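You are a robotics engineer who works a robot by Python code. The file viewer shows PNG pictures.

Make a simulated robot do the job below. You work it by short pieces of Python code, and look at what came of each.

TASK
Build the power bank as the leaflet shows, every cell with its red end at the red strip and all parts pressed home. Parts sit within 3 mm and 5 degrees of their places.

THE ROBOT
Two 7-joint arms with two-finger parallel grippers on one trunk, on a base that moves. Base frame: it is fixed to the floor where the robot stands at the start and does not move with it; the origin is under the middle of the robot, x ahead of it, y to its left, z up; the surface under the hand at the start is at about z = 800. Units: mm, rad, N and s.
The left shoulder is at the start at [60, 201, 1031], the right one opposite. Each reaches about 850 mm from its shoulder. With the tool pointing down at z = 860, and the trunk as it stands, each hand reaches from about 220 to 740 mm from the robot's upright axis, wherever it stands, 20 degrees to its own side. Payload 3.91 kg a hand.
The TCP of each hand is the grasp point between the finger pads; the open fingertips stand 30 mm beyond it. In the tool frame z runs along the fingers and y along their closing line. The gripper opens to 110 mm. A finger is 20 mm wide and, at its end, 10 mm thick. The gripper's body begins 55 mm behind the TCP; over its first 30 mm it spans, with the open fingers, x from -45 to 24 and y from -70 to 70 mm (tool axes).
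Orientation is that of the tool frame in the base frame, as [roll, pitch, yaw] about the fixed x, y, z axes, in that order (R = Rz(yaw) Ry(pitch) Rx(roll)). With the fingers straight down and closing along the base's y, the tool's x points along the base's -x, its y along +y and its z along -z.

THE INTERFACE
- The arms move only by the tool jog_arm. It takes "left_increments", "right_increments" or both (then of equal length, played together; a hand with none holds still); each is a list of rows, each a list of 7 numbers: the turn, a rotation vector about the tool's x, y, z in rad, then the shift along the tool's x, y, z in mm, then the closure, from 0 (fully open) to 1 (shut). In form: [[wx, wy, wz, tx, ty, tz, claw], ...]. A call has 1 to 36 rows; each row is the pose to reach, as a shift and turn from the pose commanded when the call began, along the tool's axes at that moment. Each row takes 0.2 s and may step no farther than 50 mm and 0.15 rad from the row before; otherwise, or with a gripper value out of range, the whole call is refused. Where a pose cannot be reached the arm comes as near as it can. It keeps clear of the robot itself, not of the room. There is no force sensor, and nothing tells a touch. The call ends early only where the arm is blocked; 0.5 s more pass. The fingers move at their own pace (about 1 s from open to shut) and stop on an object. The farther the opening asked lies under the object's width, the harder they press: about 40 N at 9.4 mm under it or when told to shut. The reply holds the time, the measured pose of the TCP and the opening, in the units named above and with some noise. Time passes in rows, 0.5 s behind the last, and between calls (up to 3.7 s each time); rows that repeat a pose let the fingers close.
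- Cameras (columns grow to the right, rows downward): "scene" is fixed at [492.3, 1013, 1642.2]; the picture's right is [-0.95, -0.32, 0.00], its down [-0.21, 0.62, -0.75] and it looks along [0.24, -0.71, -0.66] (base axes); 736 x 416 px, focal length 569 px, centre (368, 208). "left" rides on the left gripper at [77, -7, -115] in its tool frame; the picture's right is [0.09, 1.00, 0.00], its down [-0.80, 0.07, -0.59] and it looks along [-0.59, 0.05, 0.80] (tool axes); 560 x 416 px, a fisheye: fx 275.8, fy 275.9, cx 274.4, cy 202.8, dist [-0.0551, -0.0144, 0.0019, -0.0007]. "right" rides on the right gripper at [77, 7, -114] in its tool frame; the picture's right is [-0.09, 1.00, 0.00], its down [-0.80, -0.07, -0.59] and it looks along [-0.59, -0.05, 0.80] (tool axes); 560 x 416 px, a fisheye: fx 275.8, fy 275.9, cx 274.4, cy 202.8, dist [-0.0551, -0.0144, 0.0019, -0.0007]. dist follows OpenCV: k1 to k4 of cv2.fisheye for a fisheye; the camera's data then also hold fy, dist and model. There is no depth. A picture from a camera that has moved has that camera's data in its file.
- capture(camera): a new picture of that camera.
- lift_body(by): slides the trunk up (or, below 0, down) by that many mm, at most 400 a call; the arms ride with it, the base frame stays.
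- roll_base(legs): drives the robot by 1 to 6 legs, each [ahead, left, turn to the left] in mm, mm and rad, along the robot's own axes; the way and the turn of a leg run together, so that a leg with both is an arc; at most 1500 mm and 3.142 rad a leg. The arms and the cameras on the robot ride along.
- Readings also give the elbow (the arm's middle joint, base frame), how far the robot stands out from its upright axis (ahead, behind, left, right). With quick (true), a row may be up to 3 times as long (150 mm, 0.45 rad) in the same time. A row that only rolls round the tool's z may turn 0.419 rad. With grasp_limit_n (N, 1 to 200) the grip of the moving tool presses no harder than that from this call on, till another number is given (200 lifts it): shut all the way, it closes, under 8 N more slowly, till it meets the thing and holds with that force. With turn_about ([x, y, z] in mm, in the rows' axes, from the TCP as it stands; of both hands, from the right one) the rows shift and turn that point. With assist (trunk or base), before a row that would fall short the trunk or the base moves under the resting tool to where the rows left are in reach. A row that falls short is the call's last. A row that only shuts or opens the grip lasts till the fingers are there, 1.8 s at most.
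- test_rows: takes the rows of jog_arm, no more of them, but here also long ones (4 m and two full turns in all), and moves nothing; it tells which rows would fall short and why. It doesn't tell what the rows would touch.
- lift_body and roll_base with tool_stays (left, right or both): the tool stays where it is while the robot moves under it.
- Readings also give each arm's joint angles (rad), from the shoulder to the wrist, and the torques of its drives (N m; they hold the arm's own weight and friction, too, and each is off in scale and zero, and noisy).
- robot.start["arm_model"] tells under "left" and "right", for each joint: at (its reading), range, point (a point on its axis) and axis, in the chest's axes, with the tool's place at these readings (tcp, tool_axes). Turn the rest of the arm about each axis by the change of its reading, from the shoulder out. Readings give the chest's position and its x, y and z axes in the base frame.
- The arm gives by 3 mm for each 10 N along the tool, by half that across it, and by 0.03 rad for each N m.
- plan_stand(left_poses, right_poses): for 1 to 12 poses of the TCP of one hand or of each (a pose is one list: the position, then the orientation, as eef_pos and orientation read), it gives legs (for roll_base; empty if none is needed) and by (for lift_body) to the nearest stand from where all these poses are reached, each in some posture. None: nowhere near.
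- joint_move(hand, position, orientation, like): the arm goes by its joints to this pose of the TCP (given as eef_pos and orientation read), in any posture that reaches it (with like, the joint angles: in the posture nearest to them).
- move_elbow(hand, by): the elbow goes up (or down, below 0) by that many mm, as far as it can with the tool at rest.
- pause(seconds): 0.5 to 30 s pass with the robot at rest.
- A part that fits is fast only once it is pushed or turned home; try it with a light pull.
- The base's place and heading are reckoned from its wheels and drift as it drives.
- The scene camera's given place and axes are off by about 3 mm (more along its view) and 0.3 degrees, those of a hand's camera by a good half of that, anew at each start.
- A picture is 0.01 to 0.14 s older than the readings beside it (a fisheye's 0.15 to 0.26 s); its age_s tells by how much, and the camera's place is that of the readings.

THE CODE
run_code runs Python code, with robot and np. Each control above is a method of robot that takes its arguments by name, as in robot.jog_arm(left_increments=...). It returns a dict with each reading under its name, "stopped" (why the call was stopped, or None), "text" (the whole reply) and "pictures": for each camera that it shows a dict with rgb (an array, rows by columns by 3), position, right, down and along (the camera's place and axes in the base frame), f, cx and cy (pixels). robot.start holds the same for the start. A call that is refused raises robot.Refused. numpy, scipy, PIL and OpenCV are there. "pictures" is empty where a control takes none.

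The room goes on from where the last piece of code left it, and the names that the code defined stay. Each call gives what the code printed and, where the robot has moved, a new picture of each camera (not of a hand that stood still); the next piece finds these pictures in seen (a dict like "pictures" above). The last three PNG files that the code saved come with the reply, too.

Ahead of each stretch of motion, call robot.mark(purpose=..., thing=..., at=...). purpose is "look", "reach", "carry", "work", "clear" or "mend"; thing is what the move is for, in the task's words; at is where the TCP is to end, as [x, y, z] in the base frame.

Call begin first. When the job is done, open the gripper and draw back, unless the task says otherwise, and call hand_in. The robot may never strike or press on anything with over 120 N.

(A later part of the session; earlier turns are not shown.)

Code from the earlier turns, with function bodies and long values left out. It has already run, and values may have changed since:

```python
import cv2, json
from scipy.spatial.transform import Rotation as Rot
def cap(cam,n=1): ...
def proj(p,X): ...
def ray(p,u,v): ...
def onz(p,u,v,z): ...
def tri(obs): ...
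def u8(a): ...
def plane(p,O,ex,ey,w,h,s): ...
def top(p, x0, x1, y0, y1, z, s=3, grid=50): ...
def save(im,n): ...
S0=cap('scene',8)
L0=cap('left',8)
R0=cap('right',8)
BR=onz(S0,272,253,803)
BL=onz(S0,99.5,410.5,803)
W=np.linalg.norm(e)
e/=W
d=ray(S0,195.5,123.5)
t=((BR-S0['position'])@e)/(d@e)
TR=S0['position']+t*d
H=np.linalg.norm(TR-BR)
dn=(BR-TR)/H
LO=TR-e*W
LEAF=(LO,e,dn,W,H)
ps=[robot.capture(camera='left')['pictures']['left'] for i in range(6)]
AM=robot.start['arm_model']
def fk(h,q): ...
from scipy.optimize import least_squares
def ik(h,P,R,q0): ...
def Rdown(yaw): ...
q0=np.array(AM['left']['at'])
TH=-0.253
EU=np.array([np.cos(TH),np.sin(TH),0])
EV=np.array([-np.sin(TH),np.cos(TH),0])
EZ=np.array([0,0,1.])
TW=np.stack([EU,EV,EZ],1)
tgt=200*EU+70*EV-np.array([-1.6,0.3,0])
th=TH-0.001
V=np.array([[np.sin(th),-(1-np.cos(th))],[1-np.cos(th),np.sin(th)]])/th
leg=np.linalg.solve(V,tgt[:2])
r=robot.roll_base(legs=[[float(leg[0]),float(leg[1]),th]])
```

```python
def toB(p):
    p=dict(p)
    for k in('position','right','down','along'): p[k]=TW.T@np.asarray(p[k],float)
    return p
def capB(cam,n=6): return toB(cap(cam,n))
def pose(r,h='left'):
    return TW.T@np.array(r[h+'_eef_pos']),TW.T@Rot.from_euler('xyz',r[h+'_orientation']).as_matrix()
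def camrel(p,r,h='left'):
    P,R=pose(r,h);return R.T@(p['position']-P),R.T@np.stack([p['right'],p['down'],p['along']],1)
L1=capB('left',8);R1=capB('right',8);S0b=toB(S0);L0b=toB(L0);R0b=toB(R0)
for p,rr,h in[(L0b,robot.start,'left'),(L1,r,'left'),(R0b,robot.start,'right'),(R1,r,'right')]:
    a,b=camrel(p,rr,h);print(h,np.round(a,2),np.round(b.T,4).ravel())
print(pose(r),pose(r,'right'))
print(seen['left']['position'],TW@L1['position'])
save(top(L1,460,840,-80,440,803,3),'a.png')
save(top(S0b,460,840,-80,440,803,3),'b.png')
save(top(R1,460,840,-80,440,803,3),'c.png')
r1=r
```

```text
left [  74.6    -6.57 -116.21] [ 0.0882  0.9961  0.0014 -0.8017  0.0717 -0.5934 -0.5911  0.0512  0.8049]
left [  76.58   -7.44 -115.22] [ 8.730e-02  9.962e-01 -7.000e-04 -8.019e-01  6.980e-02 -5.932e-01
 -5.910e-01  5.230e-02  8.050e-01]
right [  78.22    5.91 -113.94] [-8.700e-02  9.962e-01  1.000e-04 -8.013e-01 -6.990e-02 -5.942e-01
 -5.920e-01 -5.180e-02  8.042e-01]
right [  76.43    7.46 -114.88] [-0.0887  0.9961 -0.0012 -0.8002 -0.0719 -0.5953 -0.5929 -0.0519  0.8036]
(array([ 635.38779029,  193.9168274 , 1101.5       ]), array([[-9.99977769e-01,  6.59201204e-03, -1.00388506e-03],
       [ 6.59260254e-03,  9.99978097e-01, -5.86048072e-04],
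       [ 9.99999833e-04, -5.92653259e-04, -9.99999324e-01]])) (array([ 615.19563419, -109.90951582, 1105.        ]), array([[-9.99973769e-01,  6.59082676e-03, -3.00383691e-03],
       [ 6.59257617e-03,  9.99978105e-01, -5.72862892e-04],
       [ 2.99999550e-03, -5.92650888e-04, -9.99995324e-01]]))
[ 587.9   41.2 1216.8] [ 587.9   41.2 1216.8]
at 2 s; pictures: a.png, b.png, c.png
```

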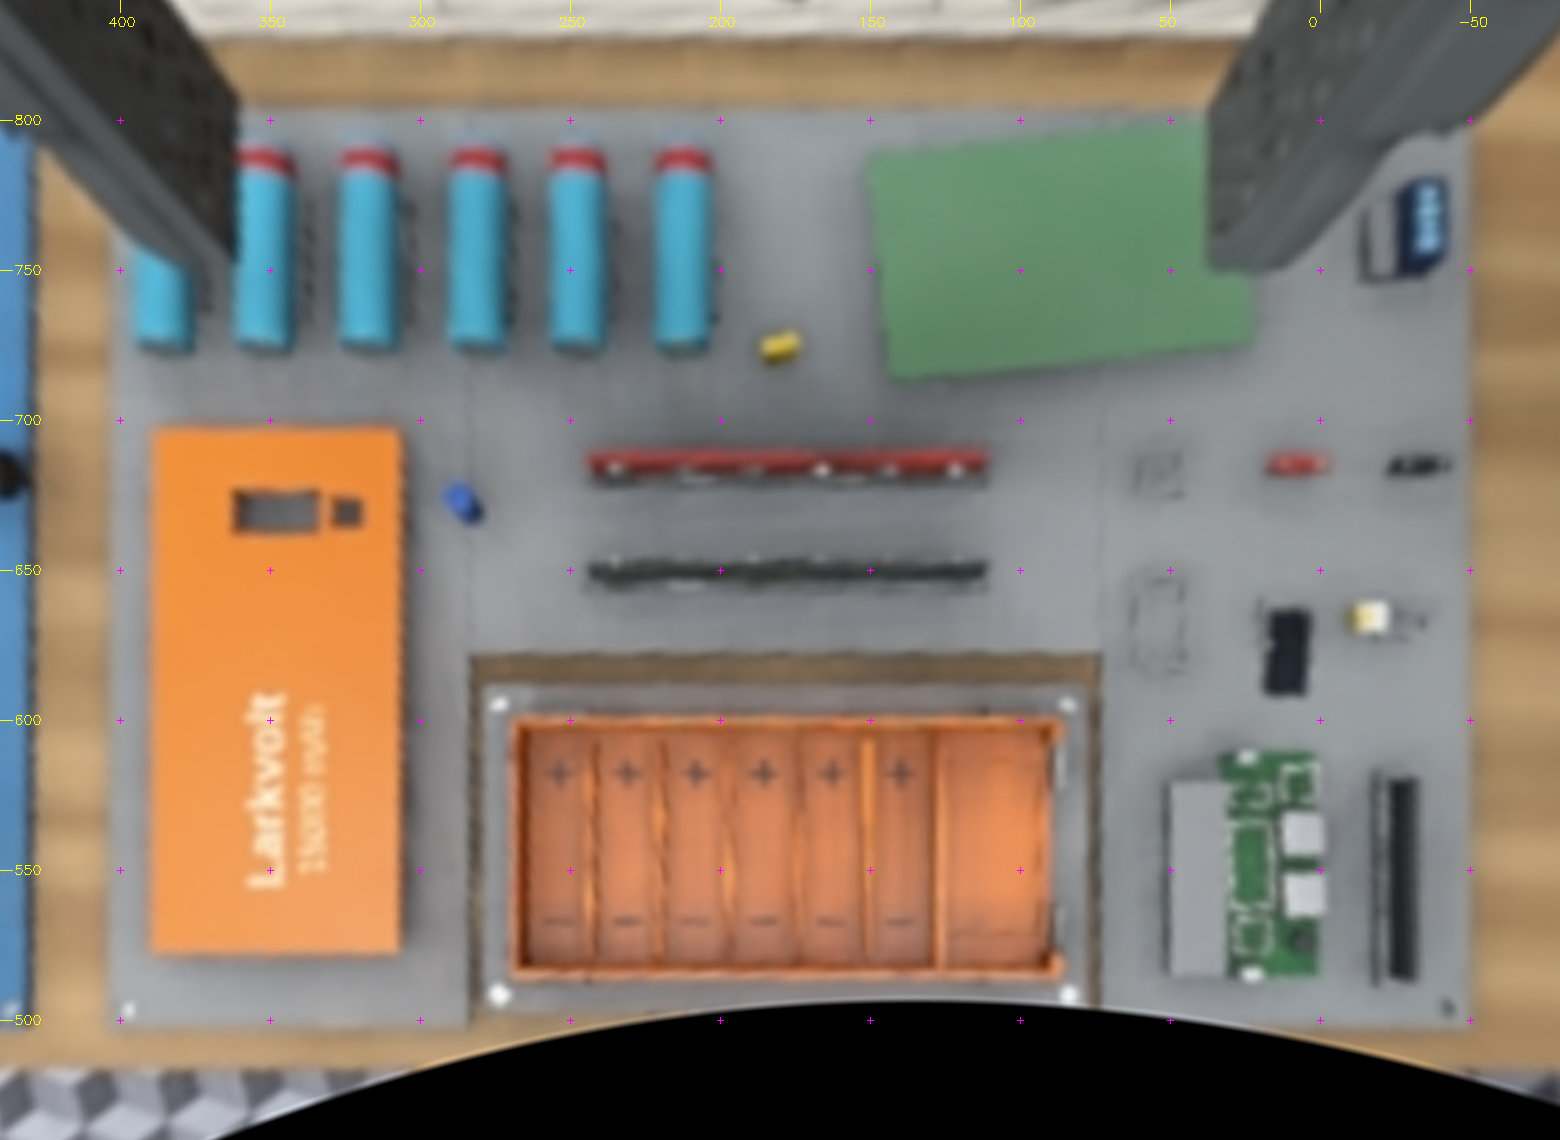

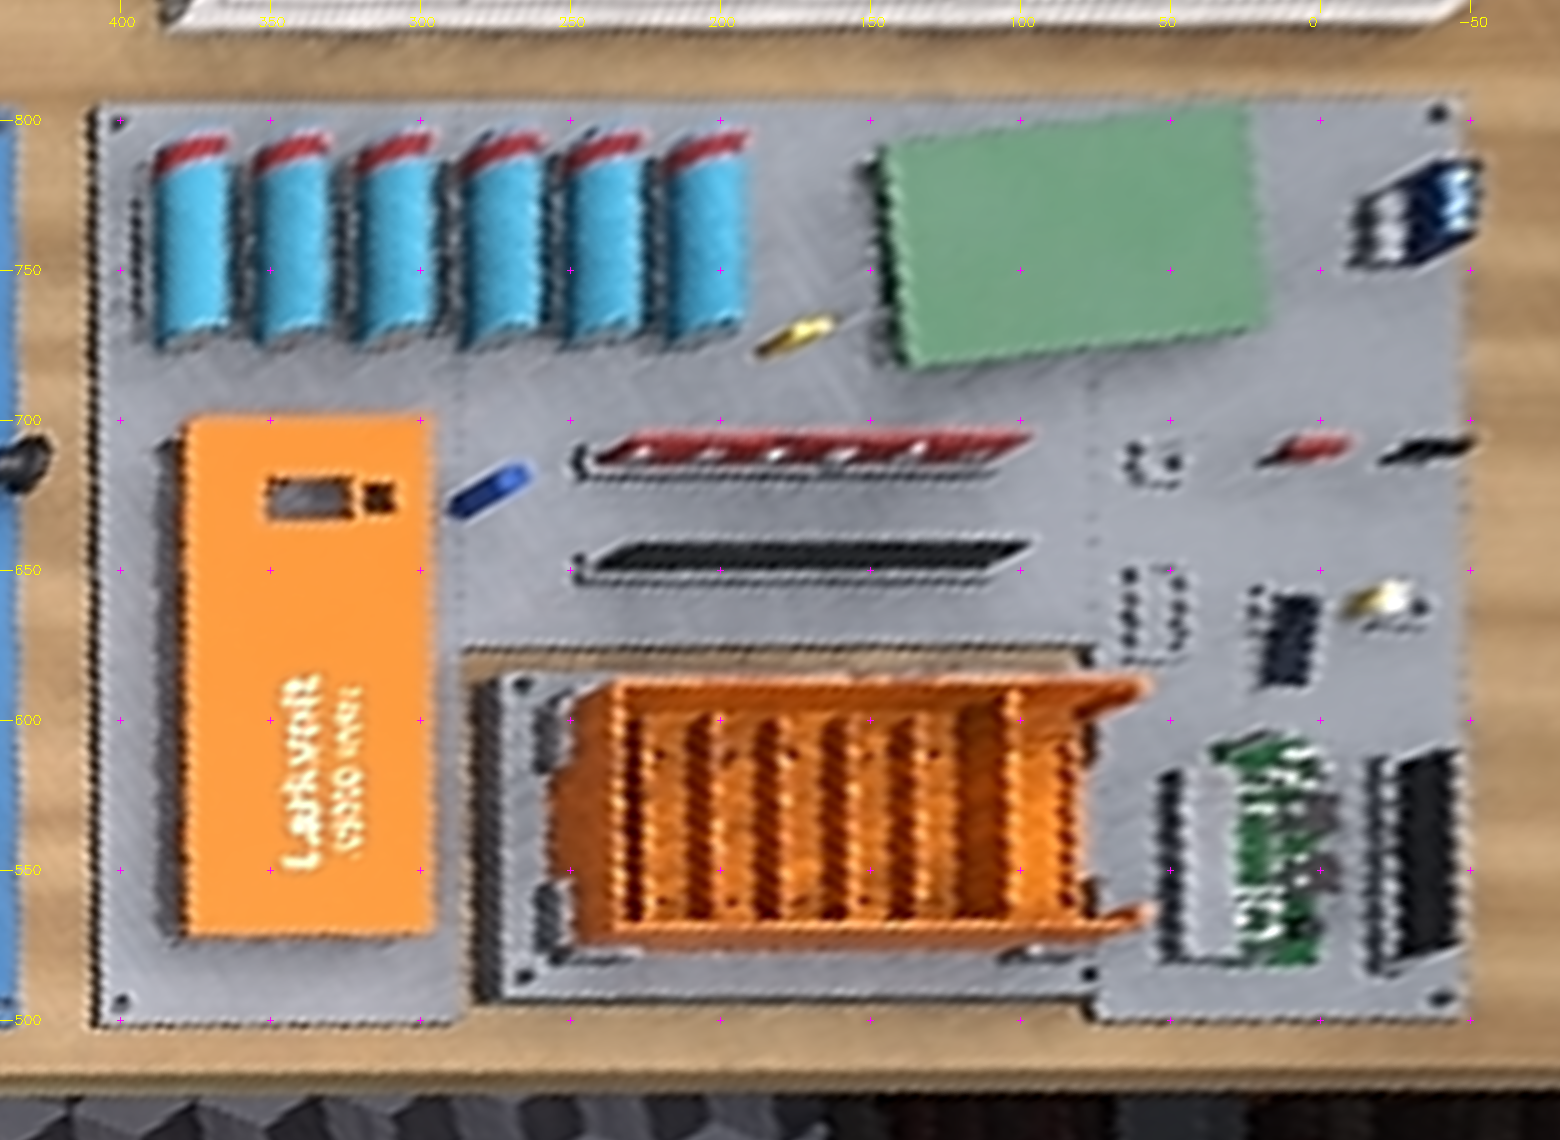

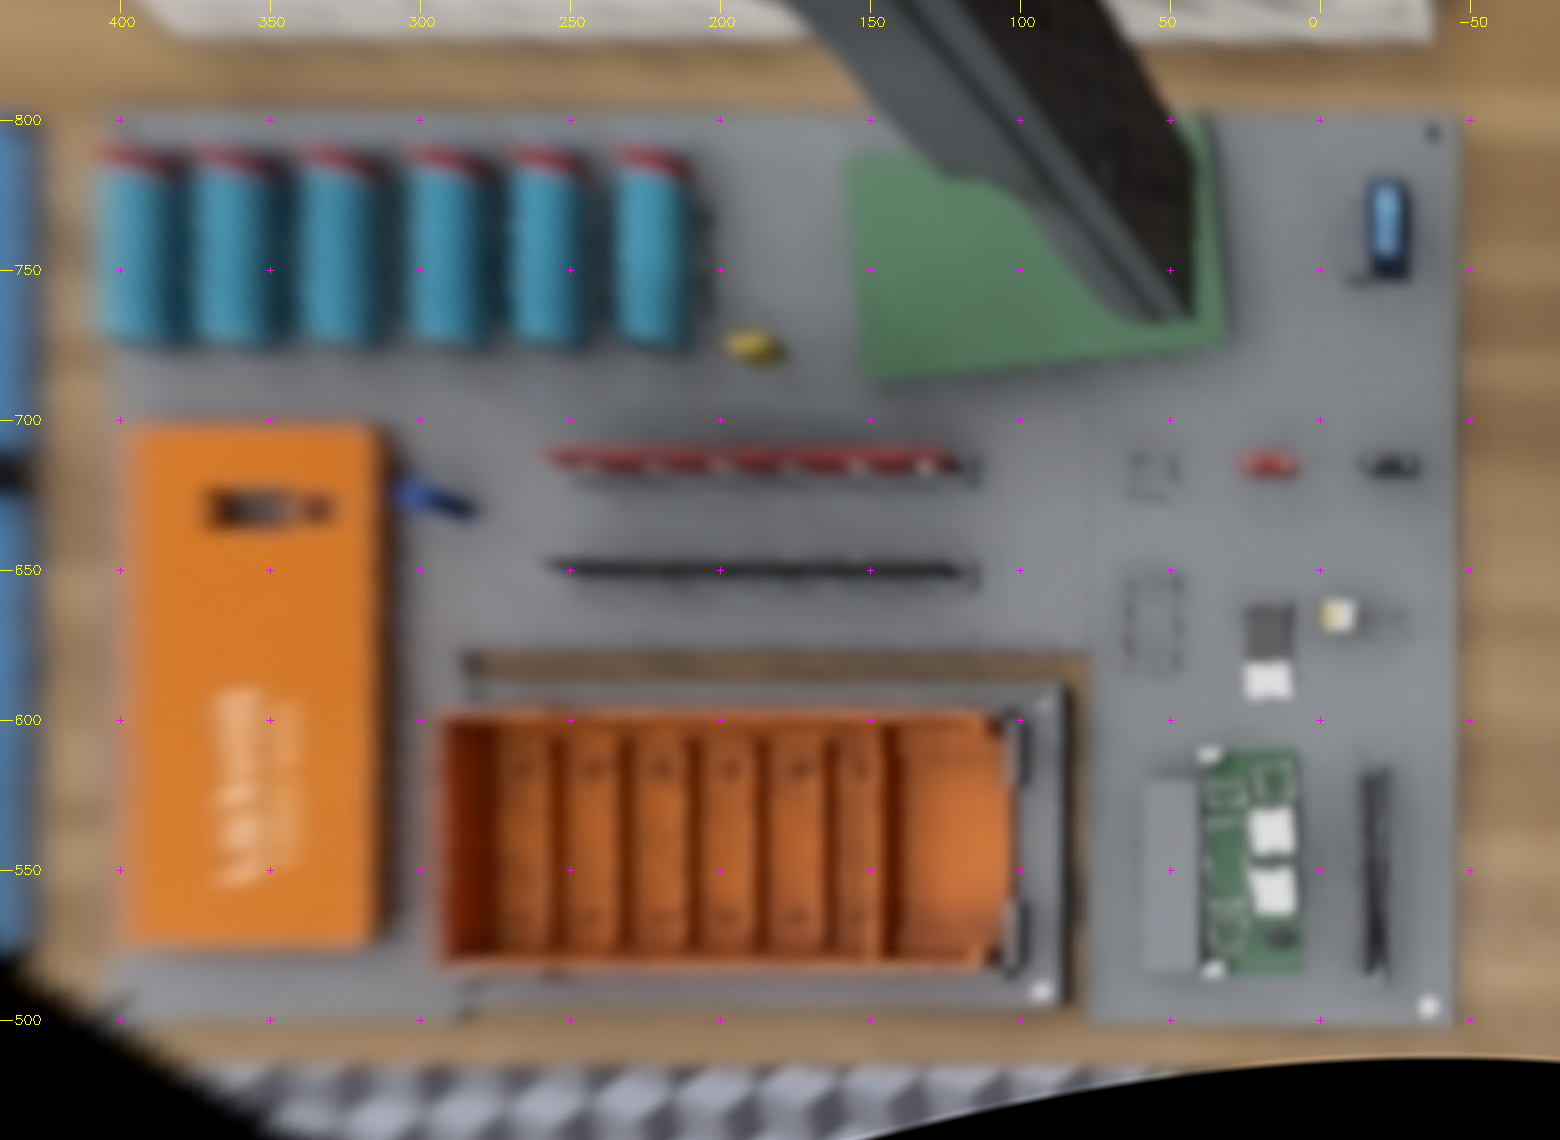

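```python
from scipy.spatial.transform import Slerp
LOG=[]
CMD={h:list(pose(r1,h))+[0.0] for h in('left','right')}
LAST={'r':r1}
def clo(w): return float(np.clip(1-w/110.,0,1))
def path(h,wps,v=45,w=0.14,blend=30,vend=None,ease=True):
    # wps: list of dict(P,R,c,v); returns list of (P,R,c) per row
    P0,R0_,c0=CMD[h];Ps=[np.array(P0)];Rs=[R0_];cs=[c0];vs=[]
    for q in wps:
        Ps.append(np.array(q.get('P',Ps[-1]),float));Rs.append(q.get('R',Rs[-1]));cs.append(q.get('c',cs[-1]));vs.append(q.get('v',v))
    n=len(wps);T=[]
    for i in range(n):
        ang=Rot.from_matrix(Rs[i].T@Rs[i+1]).magnitude()
        T.append(max(np.linalg.norm(Ps[i+1]-Ps[i])/vs[i],ang/w,wps[i].get('t',0),1e-3))
    tk=np.r_[0,np.cumsum(T)];dt=0.02;hw=blend/30*0.7
    ts=np.arange(-2*hw-dt,tk[-1]+2*hw+2*dt,dt);tc=np.clip(ts,0,tk[-1])
    Pd=np.stack([np.interp(tc,tk,[p[k] for p in Ps]) for k in range(3)],1);cd=np.interp(tc,tk,cs)
    Q=Slerp(tk,Rot.from_matrix(Rs))(tc).as_quat()
    for i in range(1,len(Q)):
        if Q[i]@Q[i-1]<0:Q[i]*=-1
    from scipy.ndimage import uniform_filter1d as uf
    k=2*int(hw/dt)+1
    Pd=uf(Pd,k,axis=0,mode='nearest');Q=uf(Q,k,axis=0,mode='nearest')
    N=max(1,int(np.ceil(tk[-1]+2*hw-0.05)));out=[]
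    for j in range(1,N+1):
        t=-hw+(tk[-1]+2*hw)*j/N;i=int(round((t-ts[0])/dt))
        out.append((Pd[i],Rot.from_quat(Q[i]).as_matrix(),float(cd[i])))
    out[-1]=(Ps[-1],Rs[-1],cs[-1]);return out
def rows_of(h,pts):
    P0,R0_,_=CMD[h]
    return [[*map(float,Rot.from_matrix(R0_.T@R).as_rotvec()),*map(float,R0_.T@(P-P0)),float(c)] for P,R,c in pts]
def run(L=None,Rr=None,quiet=False,**kw):
    n=max(len(L or []),len(Rr or []))
    if L: L=L+[L[-1]]*(n-len(L))
    if Rr: Rr=Rr+[Rr[-1]]*(n-len(Rr))
    for i in range(0,n,36):
        a={}
        if L:a['left_increments']=rows_of('left',L[i:i+36])
        if Rr:a['right_increments']=rows_of('right',Rr[i:i+36])
        r=robot.jog_arm(**a,**kw)
        if L:CMD['left']=list(L[i:i+36][-1])
        if Rr:CMD['right']=list(Rr[i:i+36][-1])
        LAST['r']=r
        if r['stopped']: print('STOPPED',r['stopped'],r['text']);break
    P,R=pose(r);LOG.append((CMD['left'][0].copy(),CMD['left'][1].copy(),r))
    if not quiet: print('t',r['clock'],'rows',n,'cmd',np.round(CMD['left'][0],1),'meas',np.round(P,1),'rot err',np.round(Rot.from_matrix(R@CMD['left'][1].T).as_rotvec(),4),'open',r['left_opening'],'tq',r['left_joint torques'])
    return r
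def mark(purpose,thing,P): robot.mark(purpose=purpose,thing=thing,at=[float(x) for x in TW@np.array(P,float)])
LOb=TW.T@LEAF[0];eb=TW.T@LEAF[1];dnb=TW.T@LEAF[2];nb=np.cross(eb,dnb);print(LOb,eb,dnb,nb)
def leafview(xl,yl,dist,yaw):
    z=nb;x=-eb;y=np.cross(z,x);R=np.stack([x,y,z],1)
    R=Rot.from_rotvec(-dnb*yaw).as_matrix()@R
    cam=LOb+xl*eb+yl*dnb-dist*nb
    return cam-R@np.array([77,-7,-115.]),R
CH=TW.T@np.array(r1['chest position']);CR=TW.T@np.array(r1['chest axes']).T
def ikB(P,R,q=None,h='left'):
    return ik(h,CR.T@(P-CH),CR.T@R,np.array(LAST['r'][h+'_joint angles']) if q is None else q)
VA=leafview(305,105,180,0.15);VB=leafview(90,150,178,0.35)
for P,R in(VA,VB):
    tips=[P+R@np.array([a,b,30]) for a in(-10,10) for b in(-65,65)]
    print(np.round(P),np.round(R,2).tolist(),[round(float((LOb-t)@nb)) for t in tips],ikB(P,R))
pa=path('left',[dict(P=VA[0]-70*nb,R=VA[1]),dict(P=VA[0],v=30)])
print(len(pa),robot.test_rows(left_increments=rows_of('left',pa+[(VB[0],VB[1],0)]))['text'])
```

```text
[ 987.97688339  943.76840587 1063.57474343] [-1.54706114e-03 -9.99998803e-01 -2.71267245e-16] [-4.95340769e-01  7.66323373e-04 -8.68698414e-01] [ 0.86869737 -0.00134393 -0.49534136]
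[ 891.  580. 1006.] [[-0.13, 0.5, 0.86], [0.99, -0.0, 0.15], [0.07, 0.87, -0.49]] [24, 24, 27, 27] (array([ 0.2486346 ,  0.70249214, -0.4304573 ,  1.22582759, -1.71781924,
       -0.32545773, -0.14521793]), np.float64(0.007122521201778717))
[879. 821. 961.] [[-0.3, 0.5, 0.82], [0.94, -0.0, 0.34], [0.17, 0.87, -0.47]] [12, 12, 19, 19] (array([ 0.75240564,  1.26271172, -1.10730537,  0.08491   , -1.59081316,
       -0.64899801,  0.56462516]), np.float64(4.046828363862059))
17 left hand would fall short: row 18 (row 18: joint 4 at its end (1 is at the shoulder); short by 4.0 mm and 0.0 rad; no clear posture reaches the last pose from here; it does with the base 100.0 mm ahead and 0.0 to the left; with assist the robot looks for a place from which the rows are in reach)
at 2 s; pictures: scene
```

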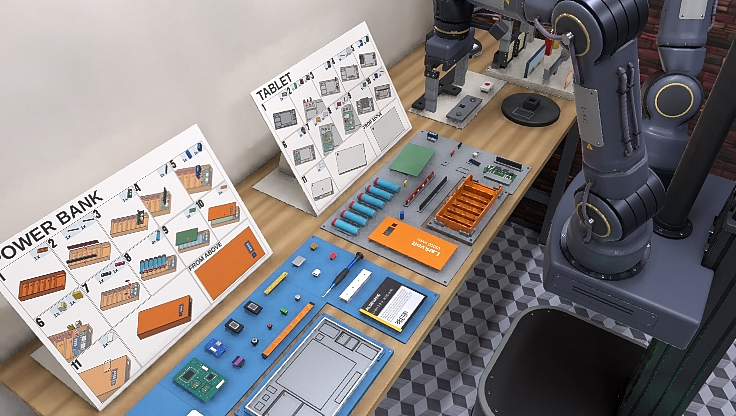

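```python
VA=leafview(297,105,180,0.15)
mark('look','leaflet',VA[0])
pa=path('left',[dict(P=VA[0]-70*nb,R=VA[1]),dict(P=VA[0],v=30)])
pr=path('right',[dict(P=[520,-340,1105],v=25)])
r=run(pa,pr)
LA=capB('left',10);print(camrel(LA,r))
save(plane(LA,LOb+160*eb+20*dnb,eb,dnb,260,200,6),'a.png')
```

```text
t 6.6 rows 17 cmd [ 891.3  588.  1005.6] meas [ 889.2  587.7 1005.7] rot err [-0.0002  0.0008  0.0013] open 110.0 tq [-4.33, -16.4, 4.37, -7.74, 0.01, -0.76, 0.04]
(array([  76.62245128,   -6.05008216, -114.96210883]), array([[ 8.89896857e-02, -8.01197140e-01, -5.91648986e-01],
       [ 9.95995946e-01,  7.11188428e-02,  5.35821163e-02],
       [-8.06695831e-04, -5.94056027e-01,  8.04458522e-01]]))
at 7 s; pictures: scene, right, left, a.png
```

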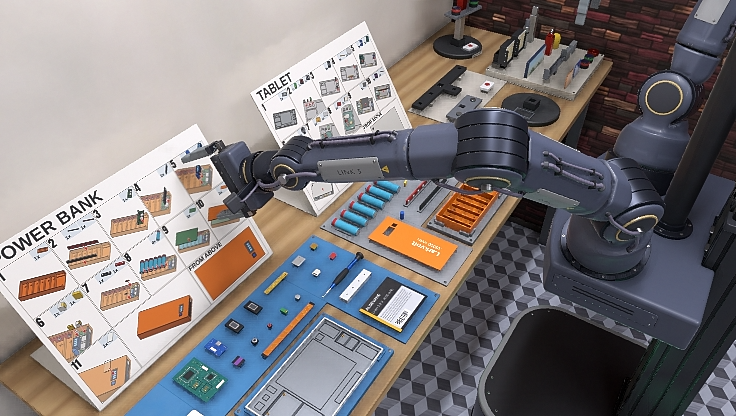

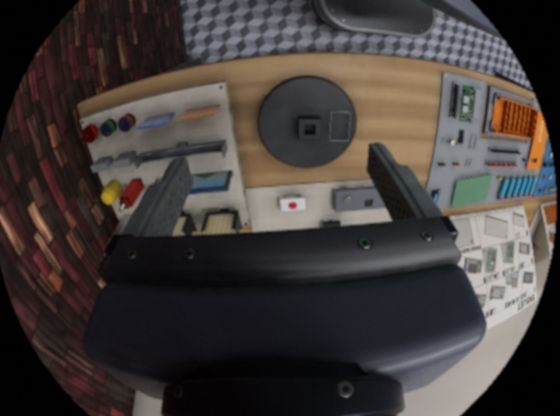

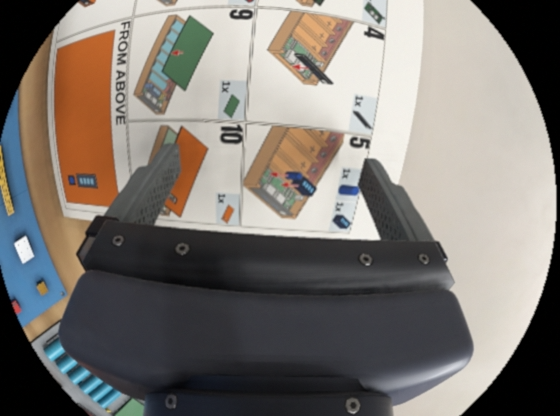

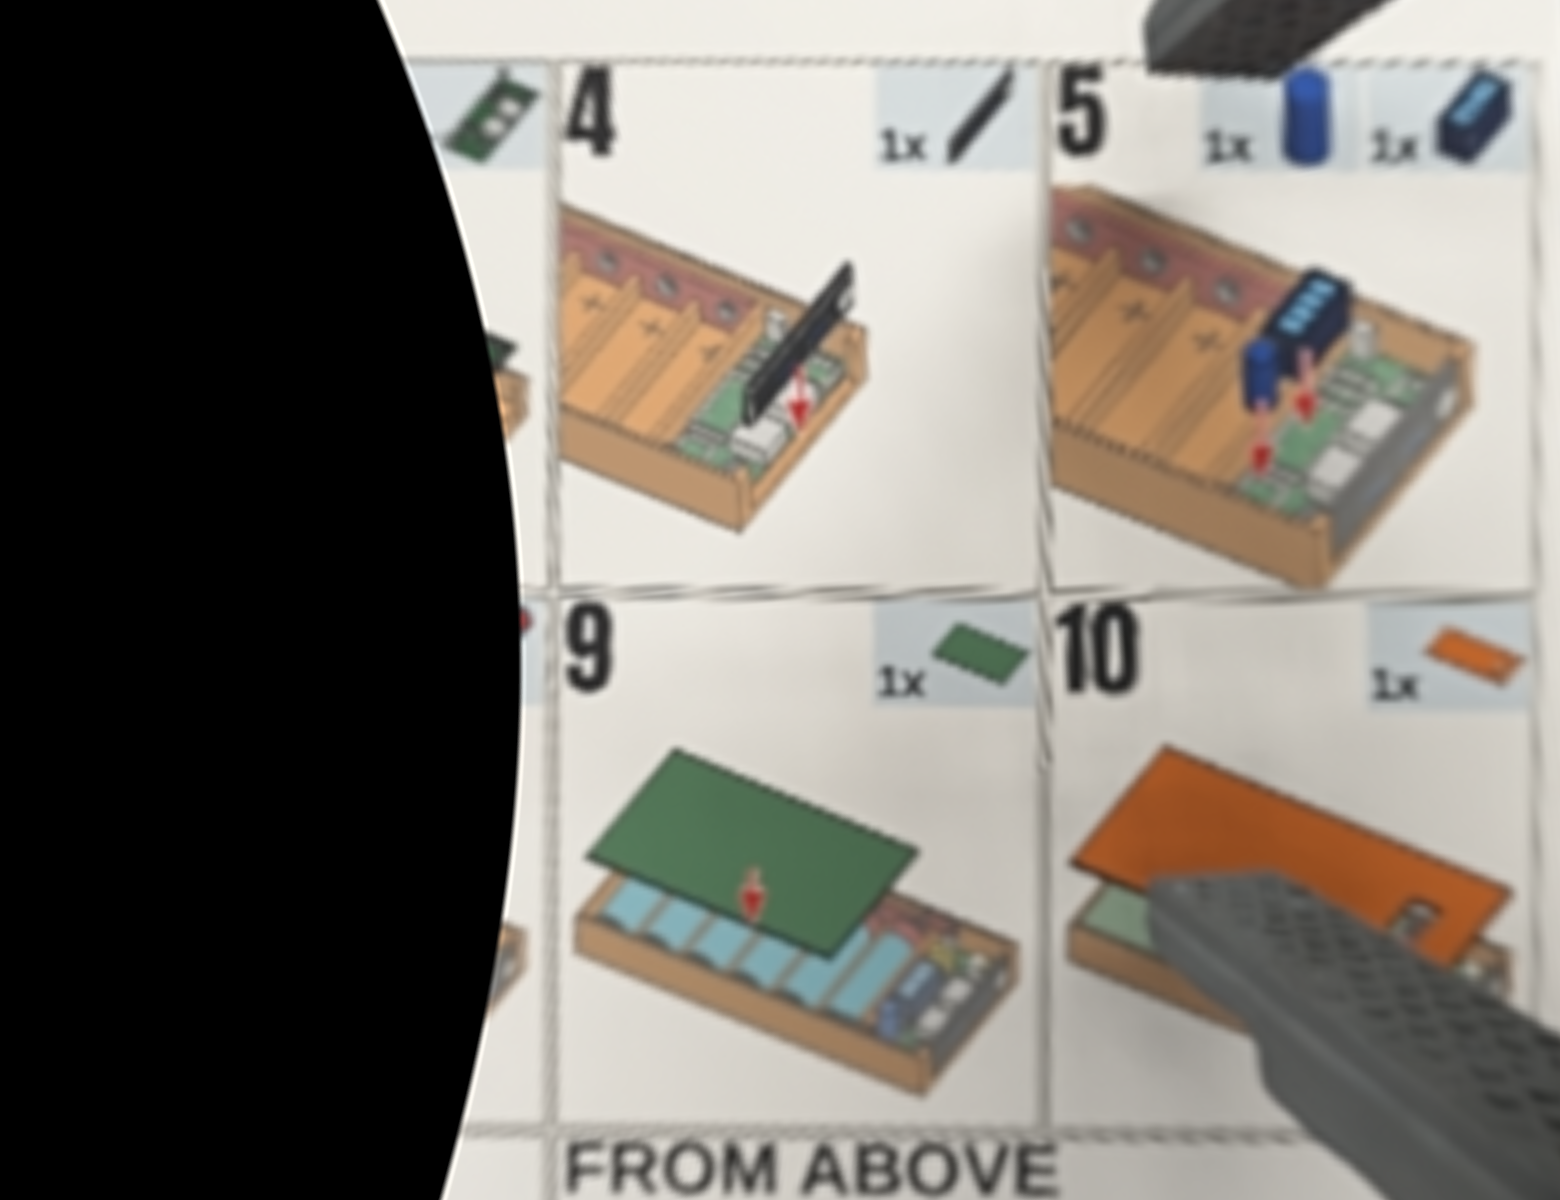

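```python
def decon(p,sig=0.85,k=0.012):
    im=p['rgb'].astype(np.float32);H_,W_=im.shape[:2]
    fy=np.fft.fftfreq(H_)[:,None];fx=np.fft.fftfreq(W_)[None,:]
    G=np.exp(-2*np.pi**2*sig**2*(fx**2+fy**2));F=G*(1+k)/(G*G+k)
    q=dict(p);q['rgb']=np.stack([np.fft.ifft2(np.fft.fft2(im[...,c])*F).real for c in range(3)],-1).astype(np.float32);return q
VB=leafview(103,165,184,0.4)
P,R=VB;print(P,[round(float((LOb-(P+R@np.array([a,b,30])))@nb)) for a in(-10,10) for b in(-65,65)],ikB(P,R))
pb=path('left',[dict(P=P,R=R,v=40)])
t=robot.test_rows(left_increments=rows_of('left',pb))['text'];print(t)
if 'fall short:' not in t:
    mark('look','leaflet',P)
    r=run(pb)
    LB=capB('left',16);print(camrel(LB,r))
    save(plane(decon(LB),LOb+5*eb+25*dnb,eb,dnb,200,200,7.5),'a.png')
LA2=decon(LA)
save(plane(LA2,LOb+245*eb+25*dnb,eb,dnb,175,100,9),'b.png')
```

```text
[867.73519063 814.81568563 950.14273381] [17, 17, 24, 24] (array([ 0.93560935,  1.16295614,  0.82215618,  0.40322353, -0.60468437,
        0.42204154, -2.26173127]), np.float64(0.0077177910103748285))
every row is in reach
t 9.3 rows 8 cmd [867.7 814.8 950.1] meas [865.9 812.8 951.7] rot err [-0.0006 -0.0017 -0.0055] open 110.0 tq [-4.24, -20.92, 2.72, -5.28, 0.13, -0.8, 0.09]
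(array([  78.37320233,   -5.95589628, -113.69792635]), array([[ 0.08821804, -0.80112935, -0.59185248],
       [ 0.99604535,  0.07196472,  0.05106985],
       [ 0.00177397, -0.5940919 ,  0.80436954]]))
at 9 s; pictures: scene, left, a.png, b.png
```

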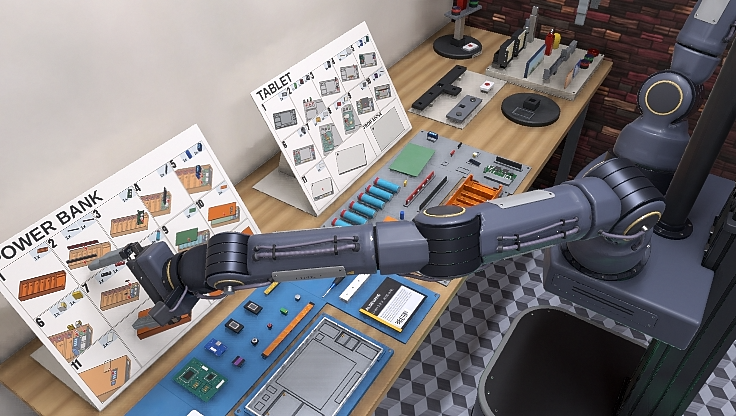

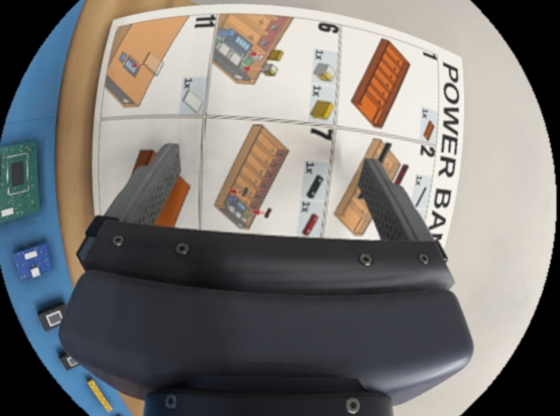

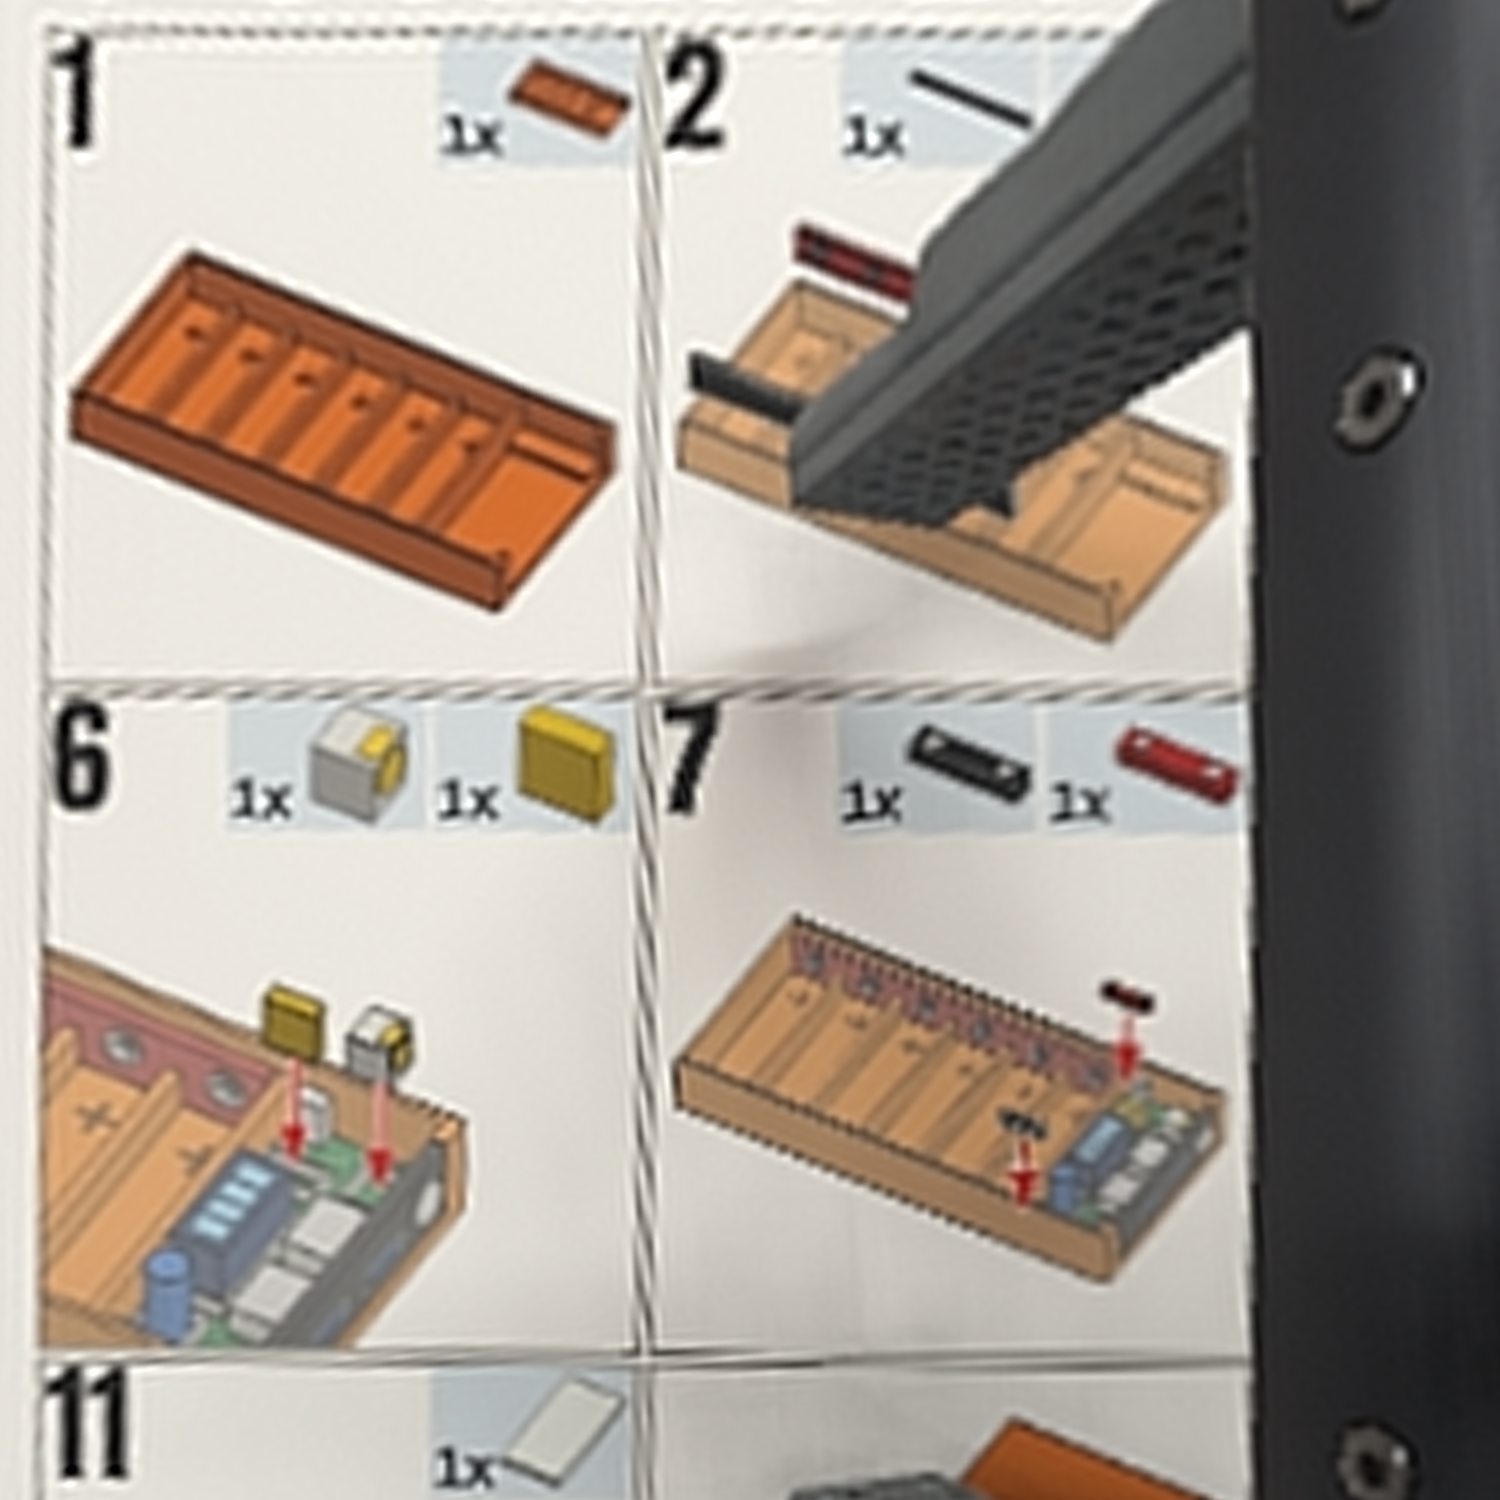

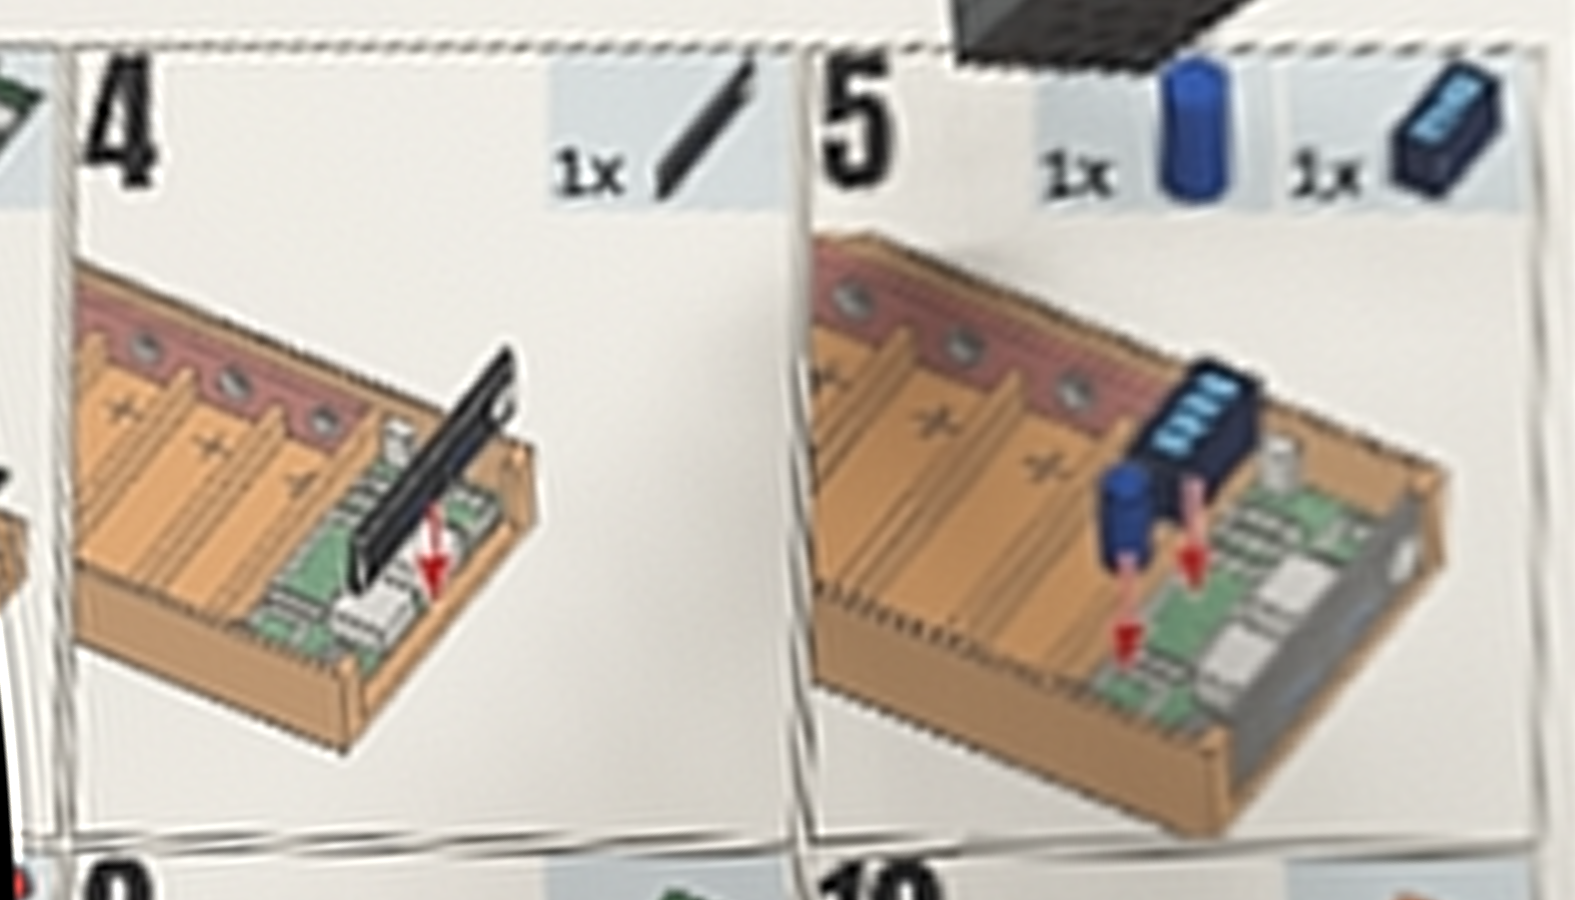

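```python
LB2=decon(capB('left',40),0.85,0.005)
save(plane(LB2,LOb+10*eb+115*dnb,eb,dnb,165,92,9.5),'a.png')
save(plane(LB2,LOb+10*eb+205*dnb,eb,dnb,90,92,10),'b.png')
save(plane(LB2,LOb+10*eb+50*dnb,eb,dnb,85,65,14),'c.png')
```

```text
at 9 s; pictures: a.png, b.png, c.png
```

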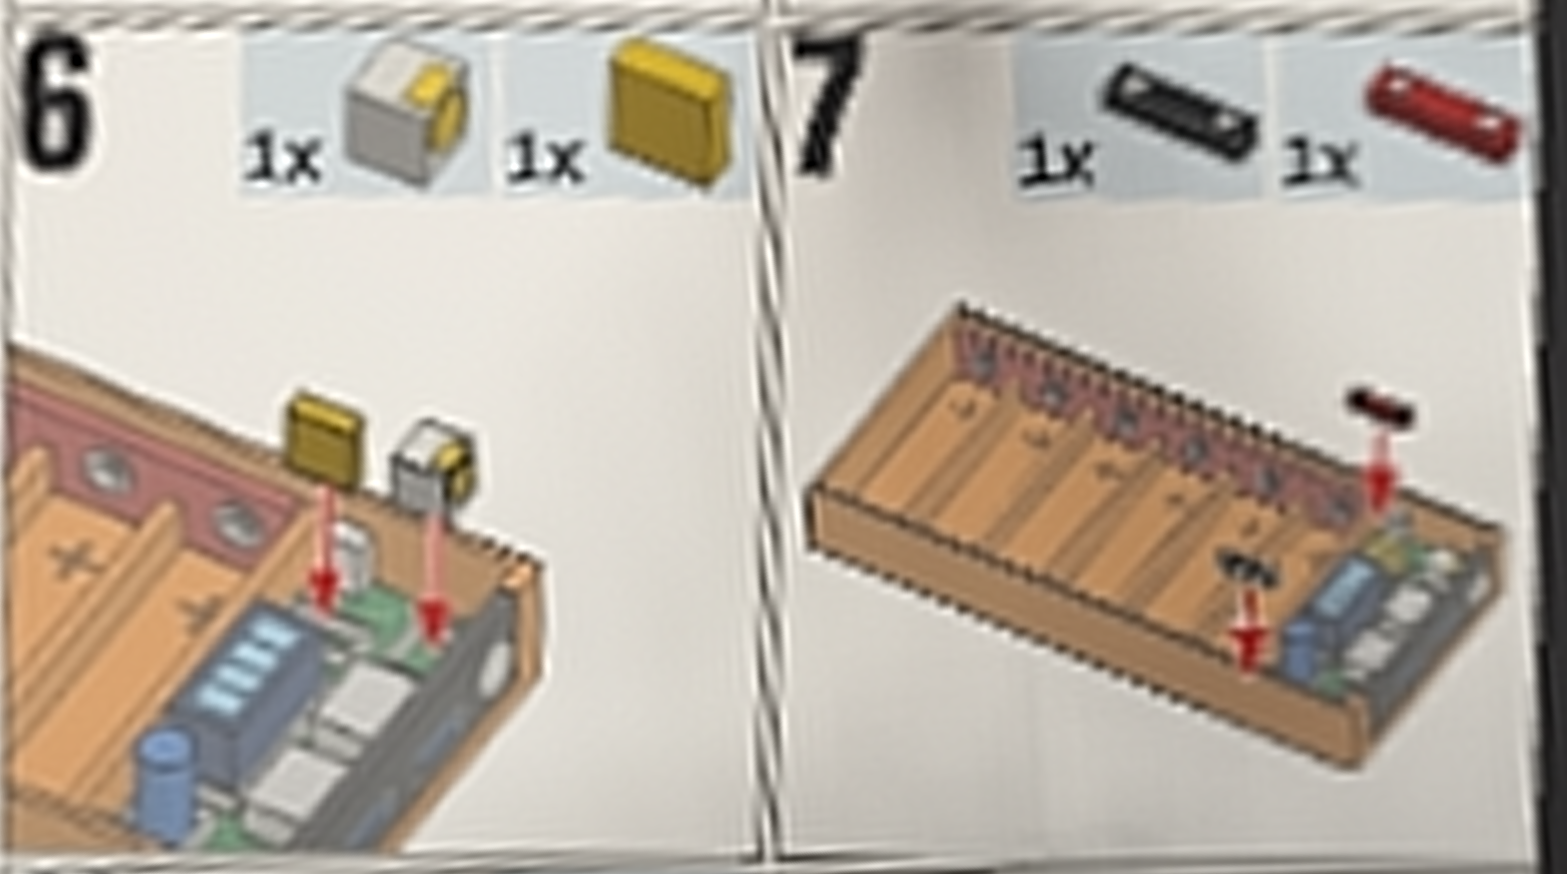

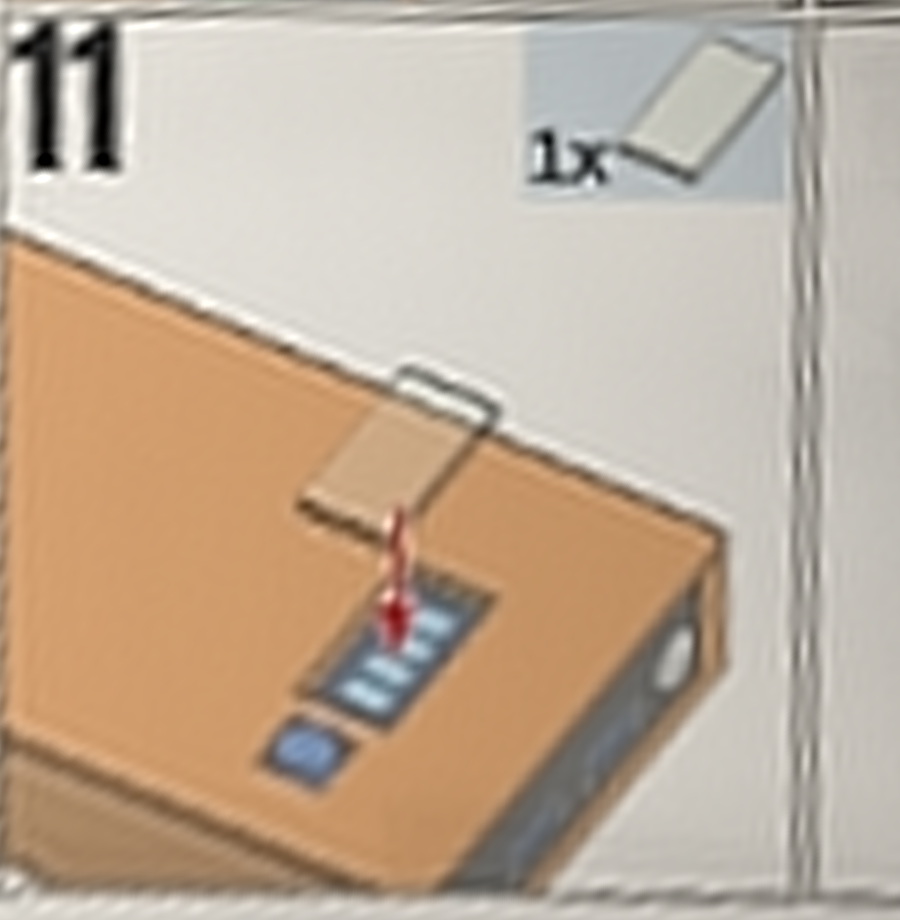

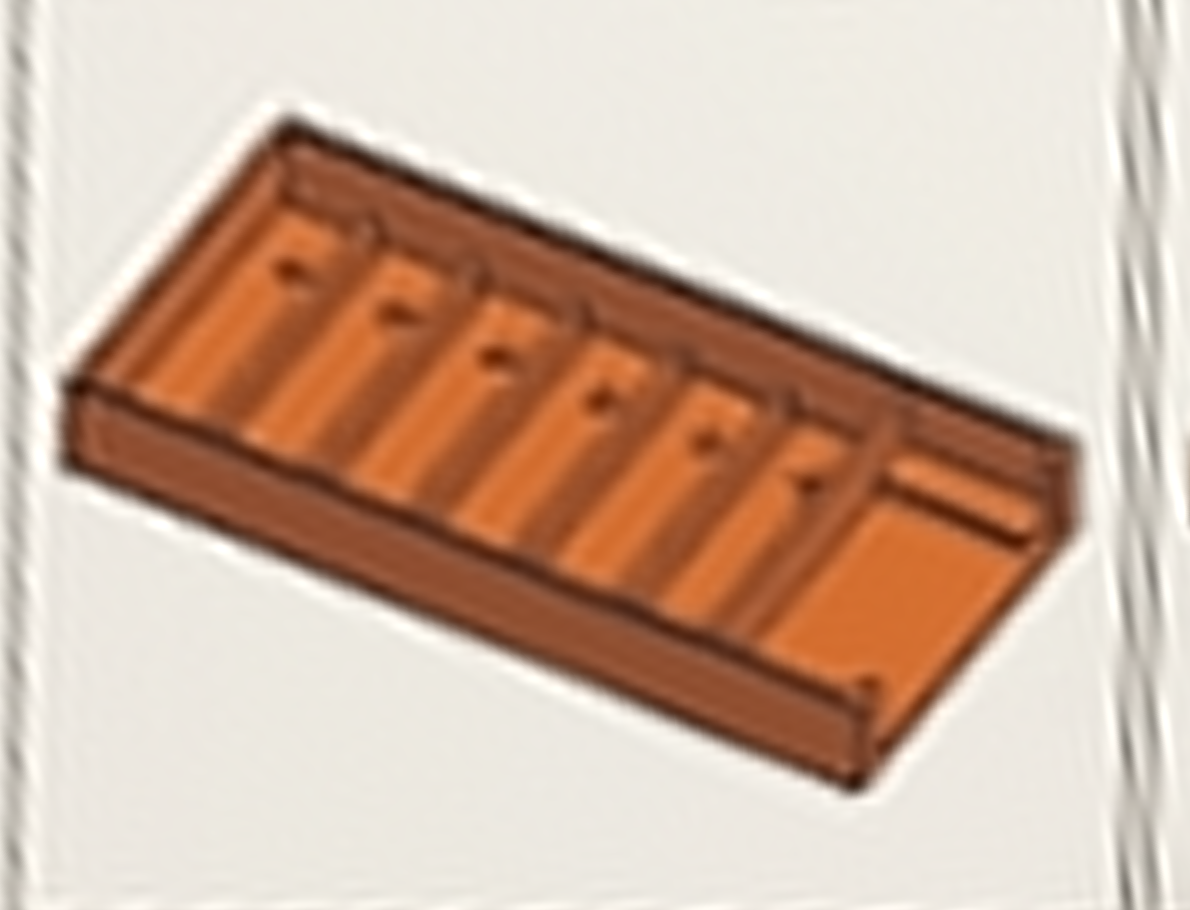

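```python
RL=Rdown(-np.pi/2)   # camera on the left, jaws close along u
print(RL)
Rm=Slerp([0,1],Rot.from_matrix([CMD['left'][1],RL]))(0.2).as_matrix()
pc=path('left',[dict(P=[790,690,965],R=Rm),dict(P=[560,185,900],R=RL)],v=46)
print(robot.test_rows(left_increments=rows_of('left',pc))['text'])
mark('reach','black strip',[560,185,900])
r=run(pc)
C1=capB('left',24);print(camrel(C1,r));print(r['left_joint angles'],r['left_elbow'])
C1d=decon(C1,0.85,0.007)
save(top(C1d,495,625,70,290,815,7,10),'a.png')
```

```text
[[-2.22044605e-16  1.00000000e+00  0.00000000e+00]
 [ 1.00000000e+00  2.22044605e-16  0.00000000e+00]
 [ 0.00000000e+00  0.00000000e+00 -1.00000000e+00]]
every row is in reach
t 13.9 rows 17 cmd [560. 185. 900.] meas [559.1 186.4 900.6] rot err [-0.002  -0.0006 -0.0008] open 110.0 tq [-2.9, -8.06, 2.5, -5.29, -0.03, 0.12, 0.11]
(array([  76.9285646 ,   -4.75942035, -115.55692912]), array([[ 0.08792767, -0.80105926, -0.59224543],
       [ 0.99613281,  0.07146162,  0.05118304],
       [ 0.00121451, -0.59445682,  0.80421657]]))
[0.061, 0.475, 0.475, 2.147, -0.737, 0.857, -0.611] [502.2, 263.8, 1313.1]
at 14 s; pictures: scene, left, a.png
```

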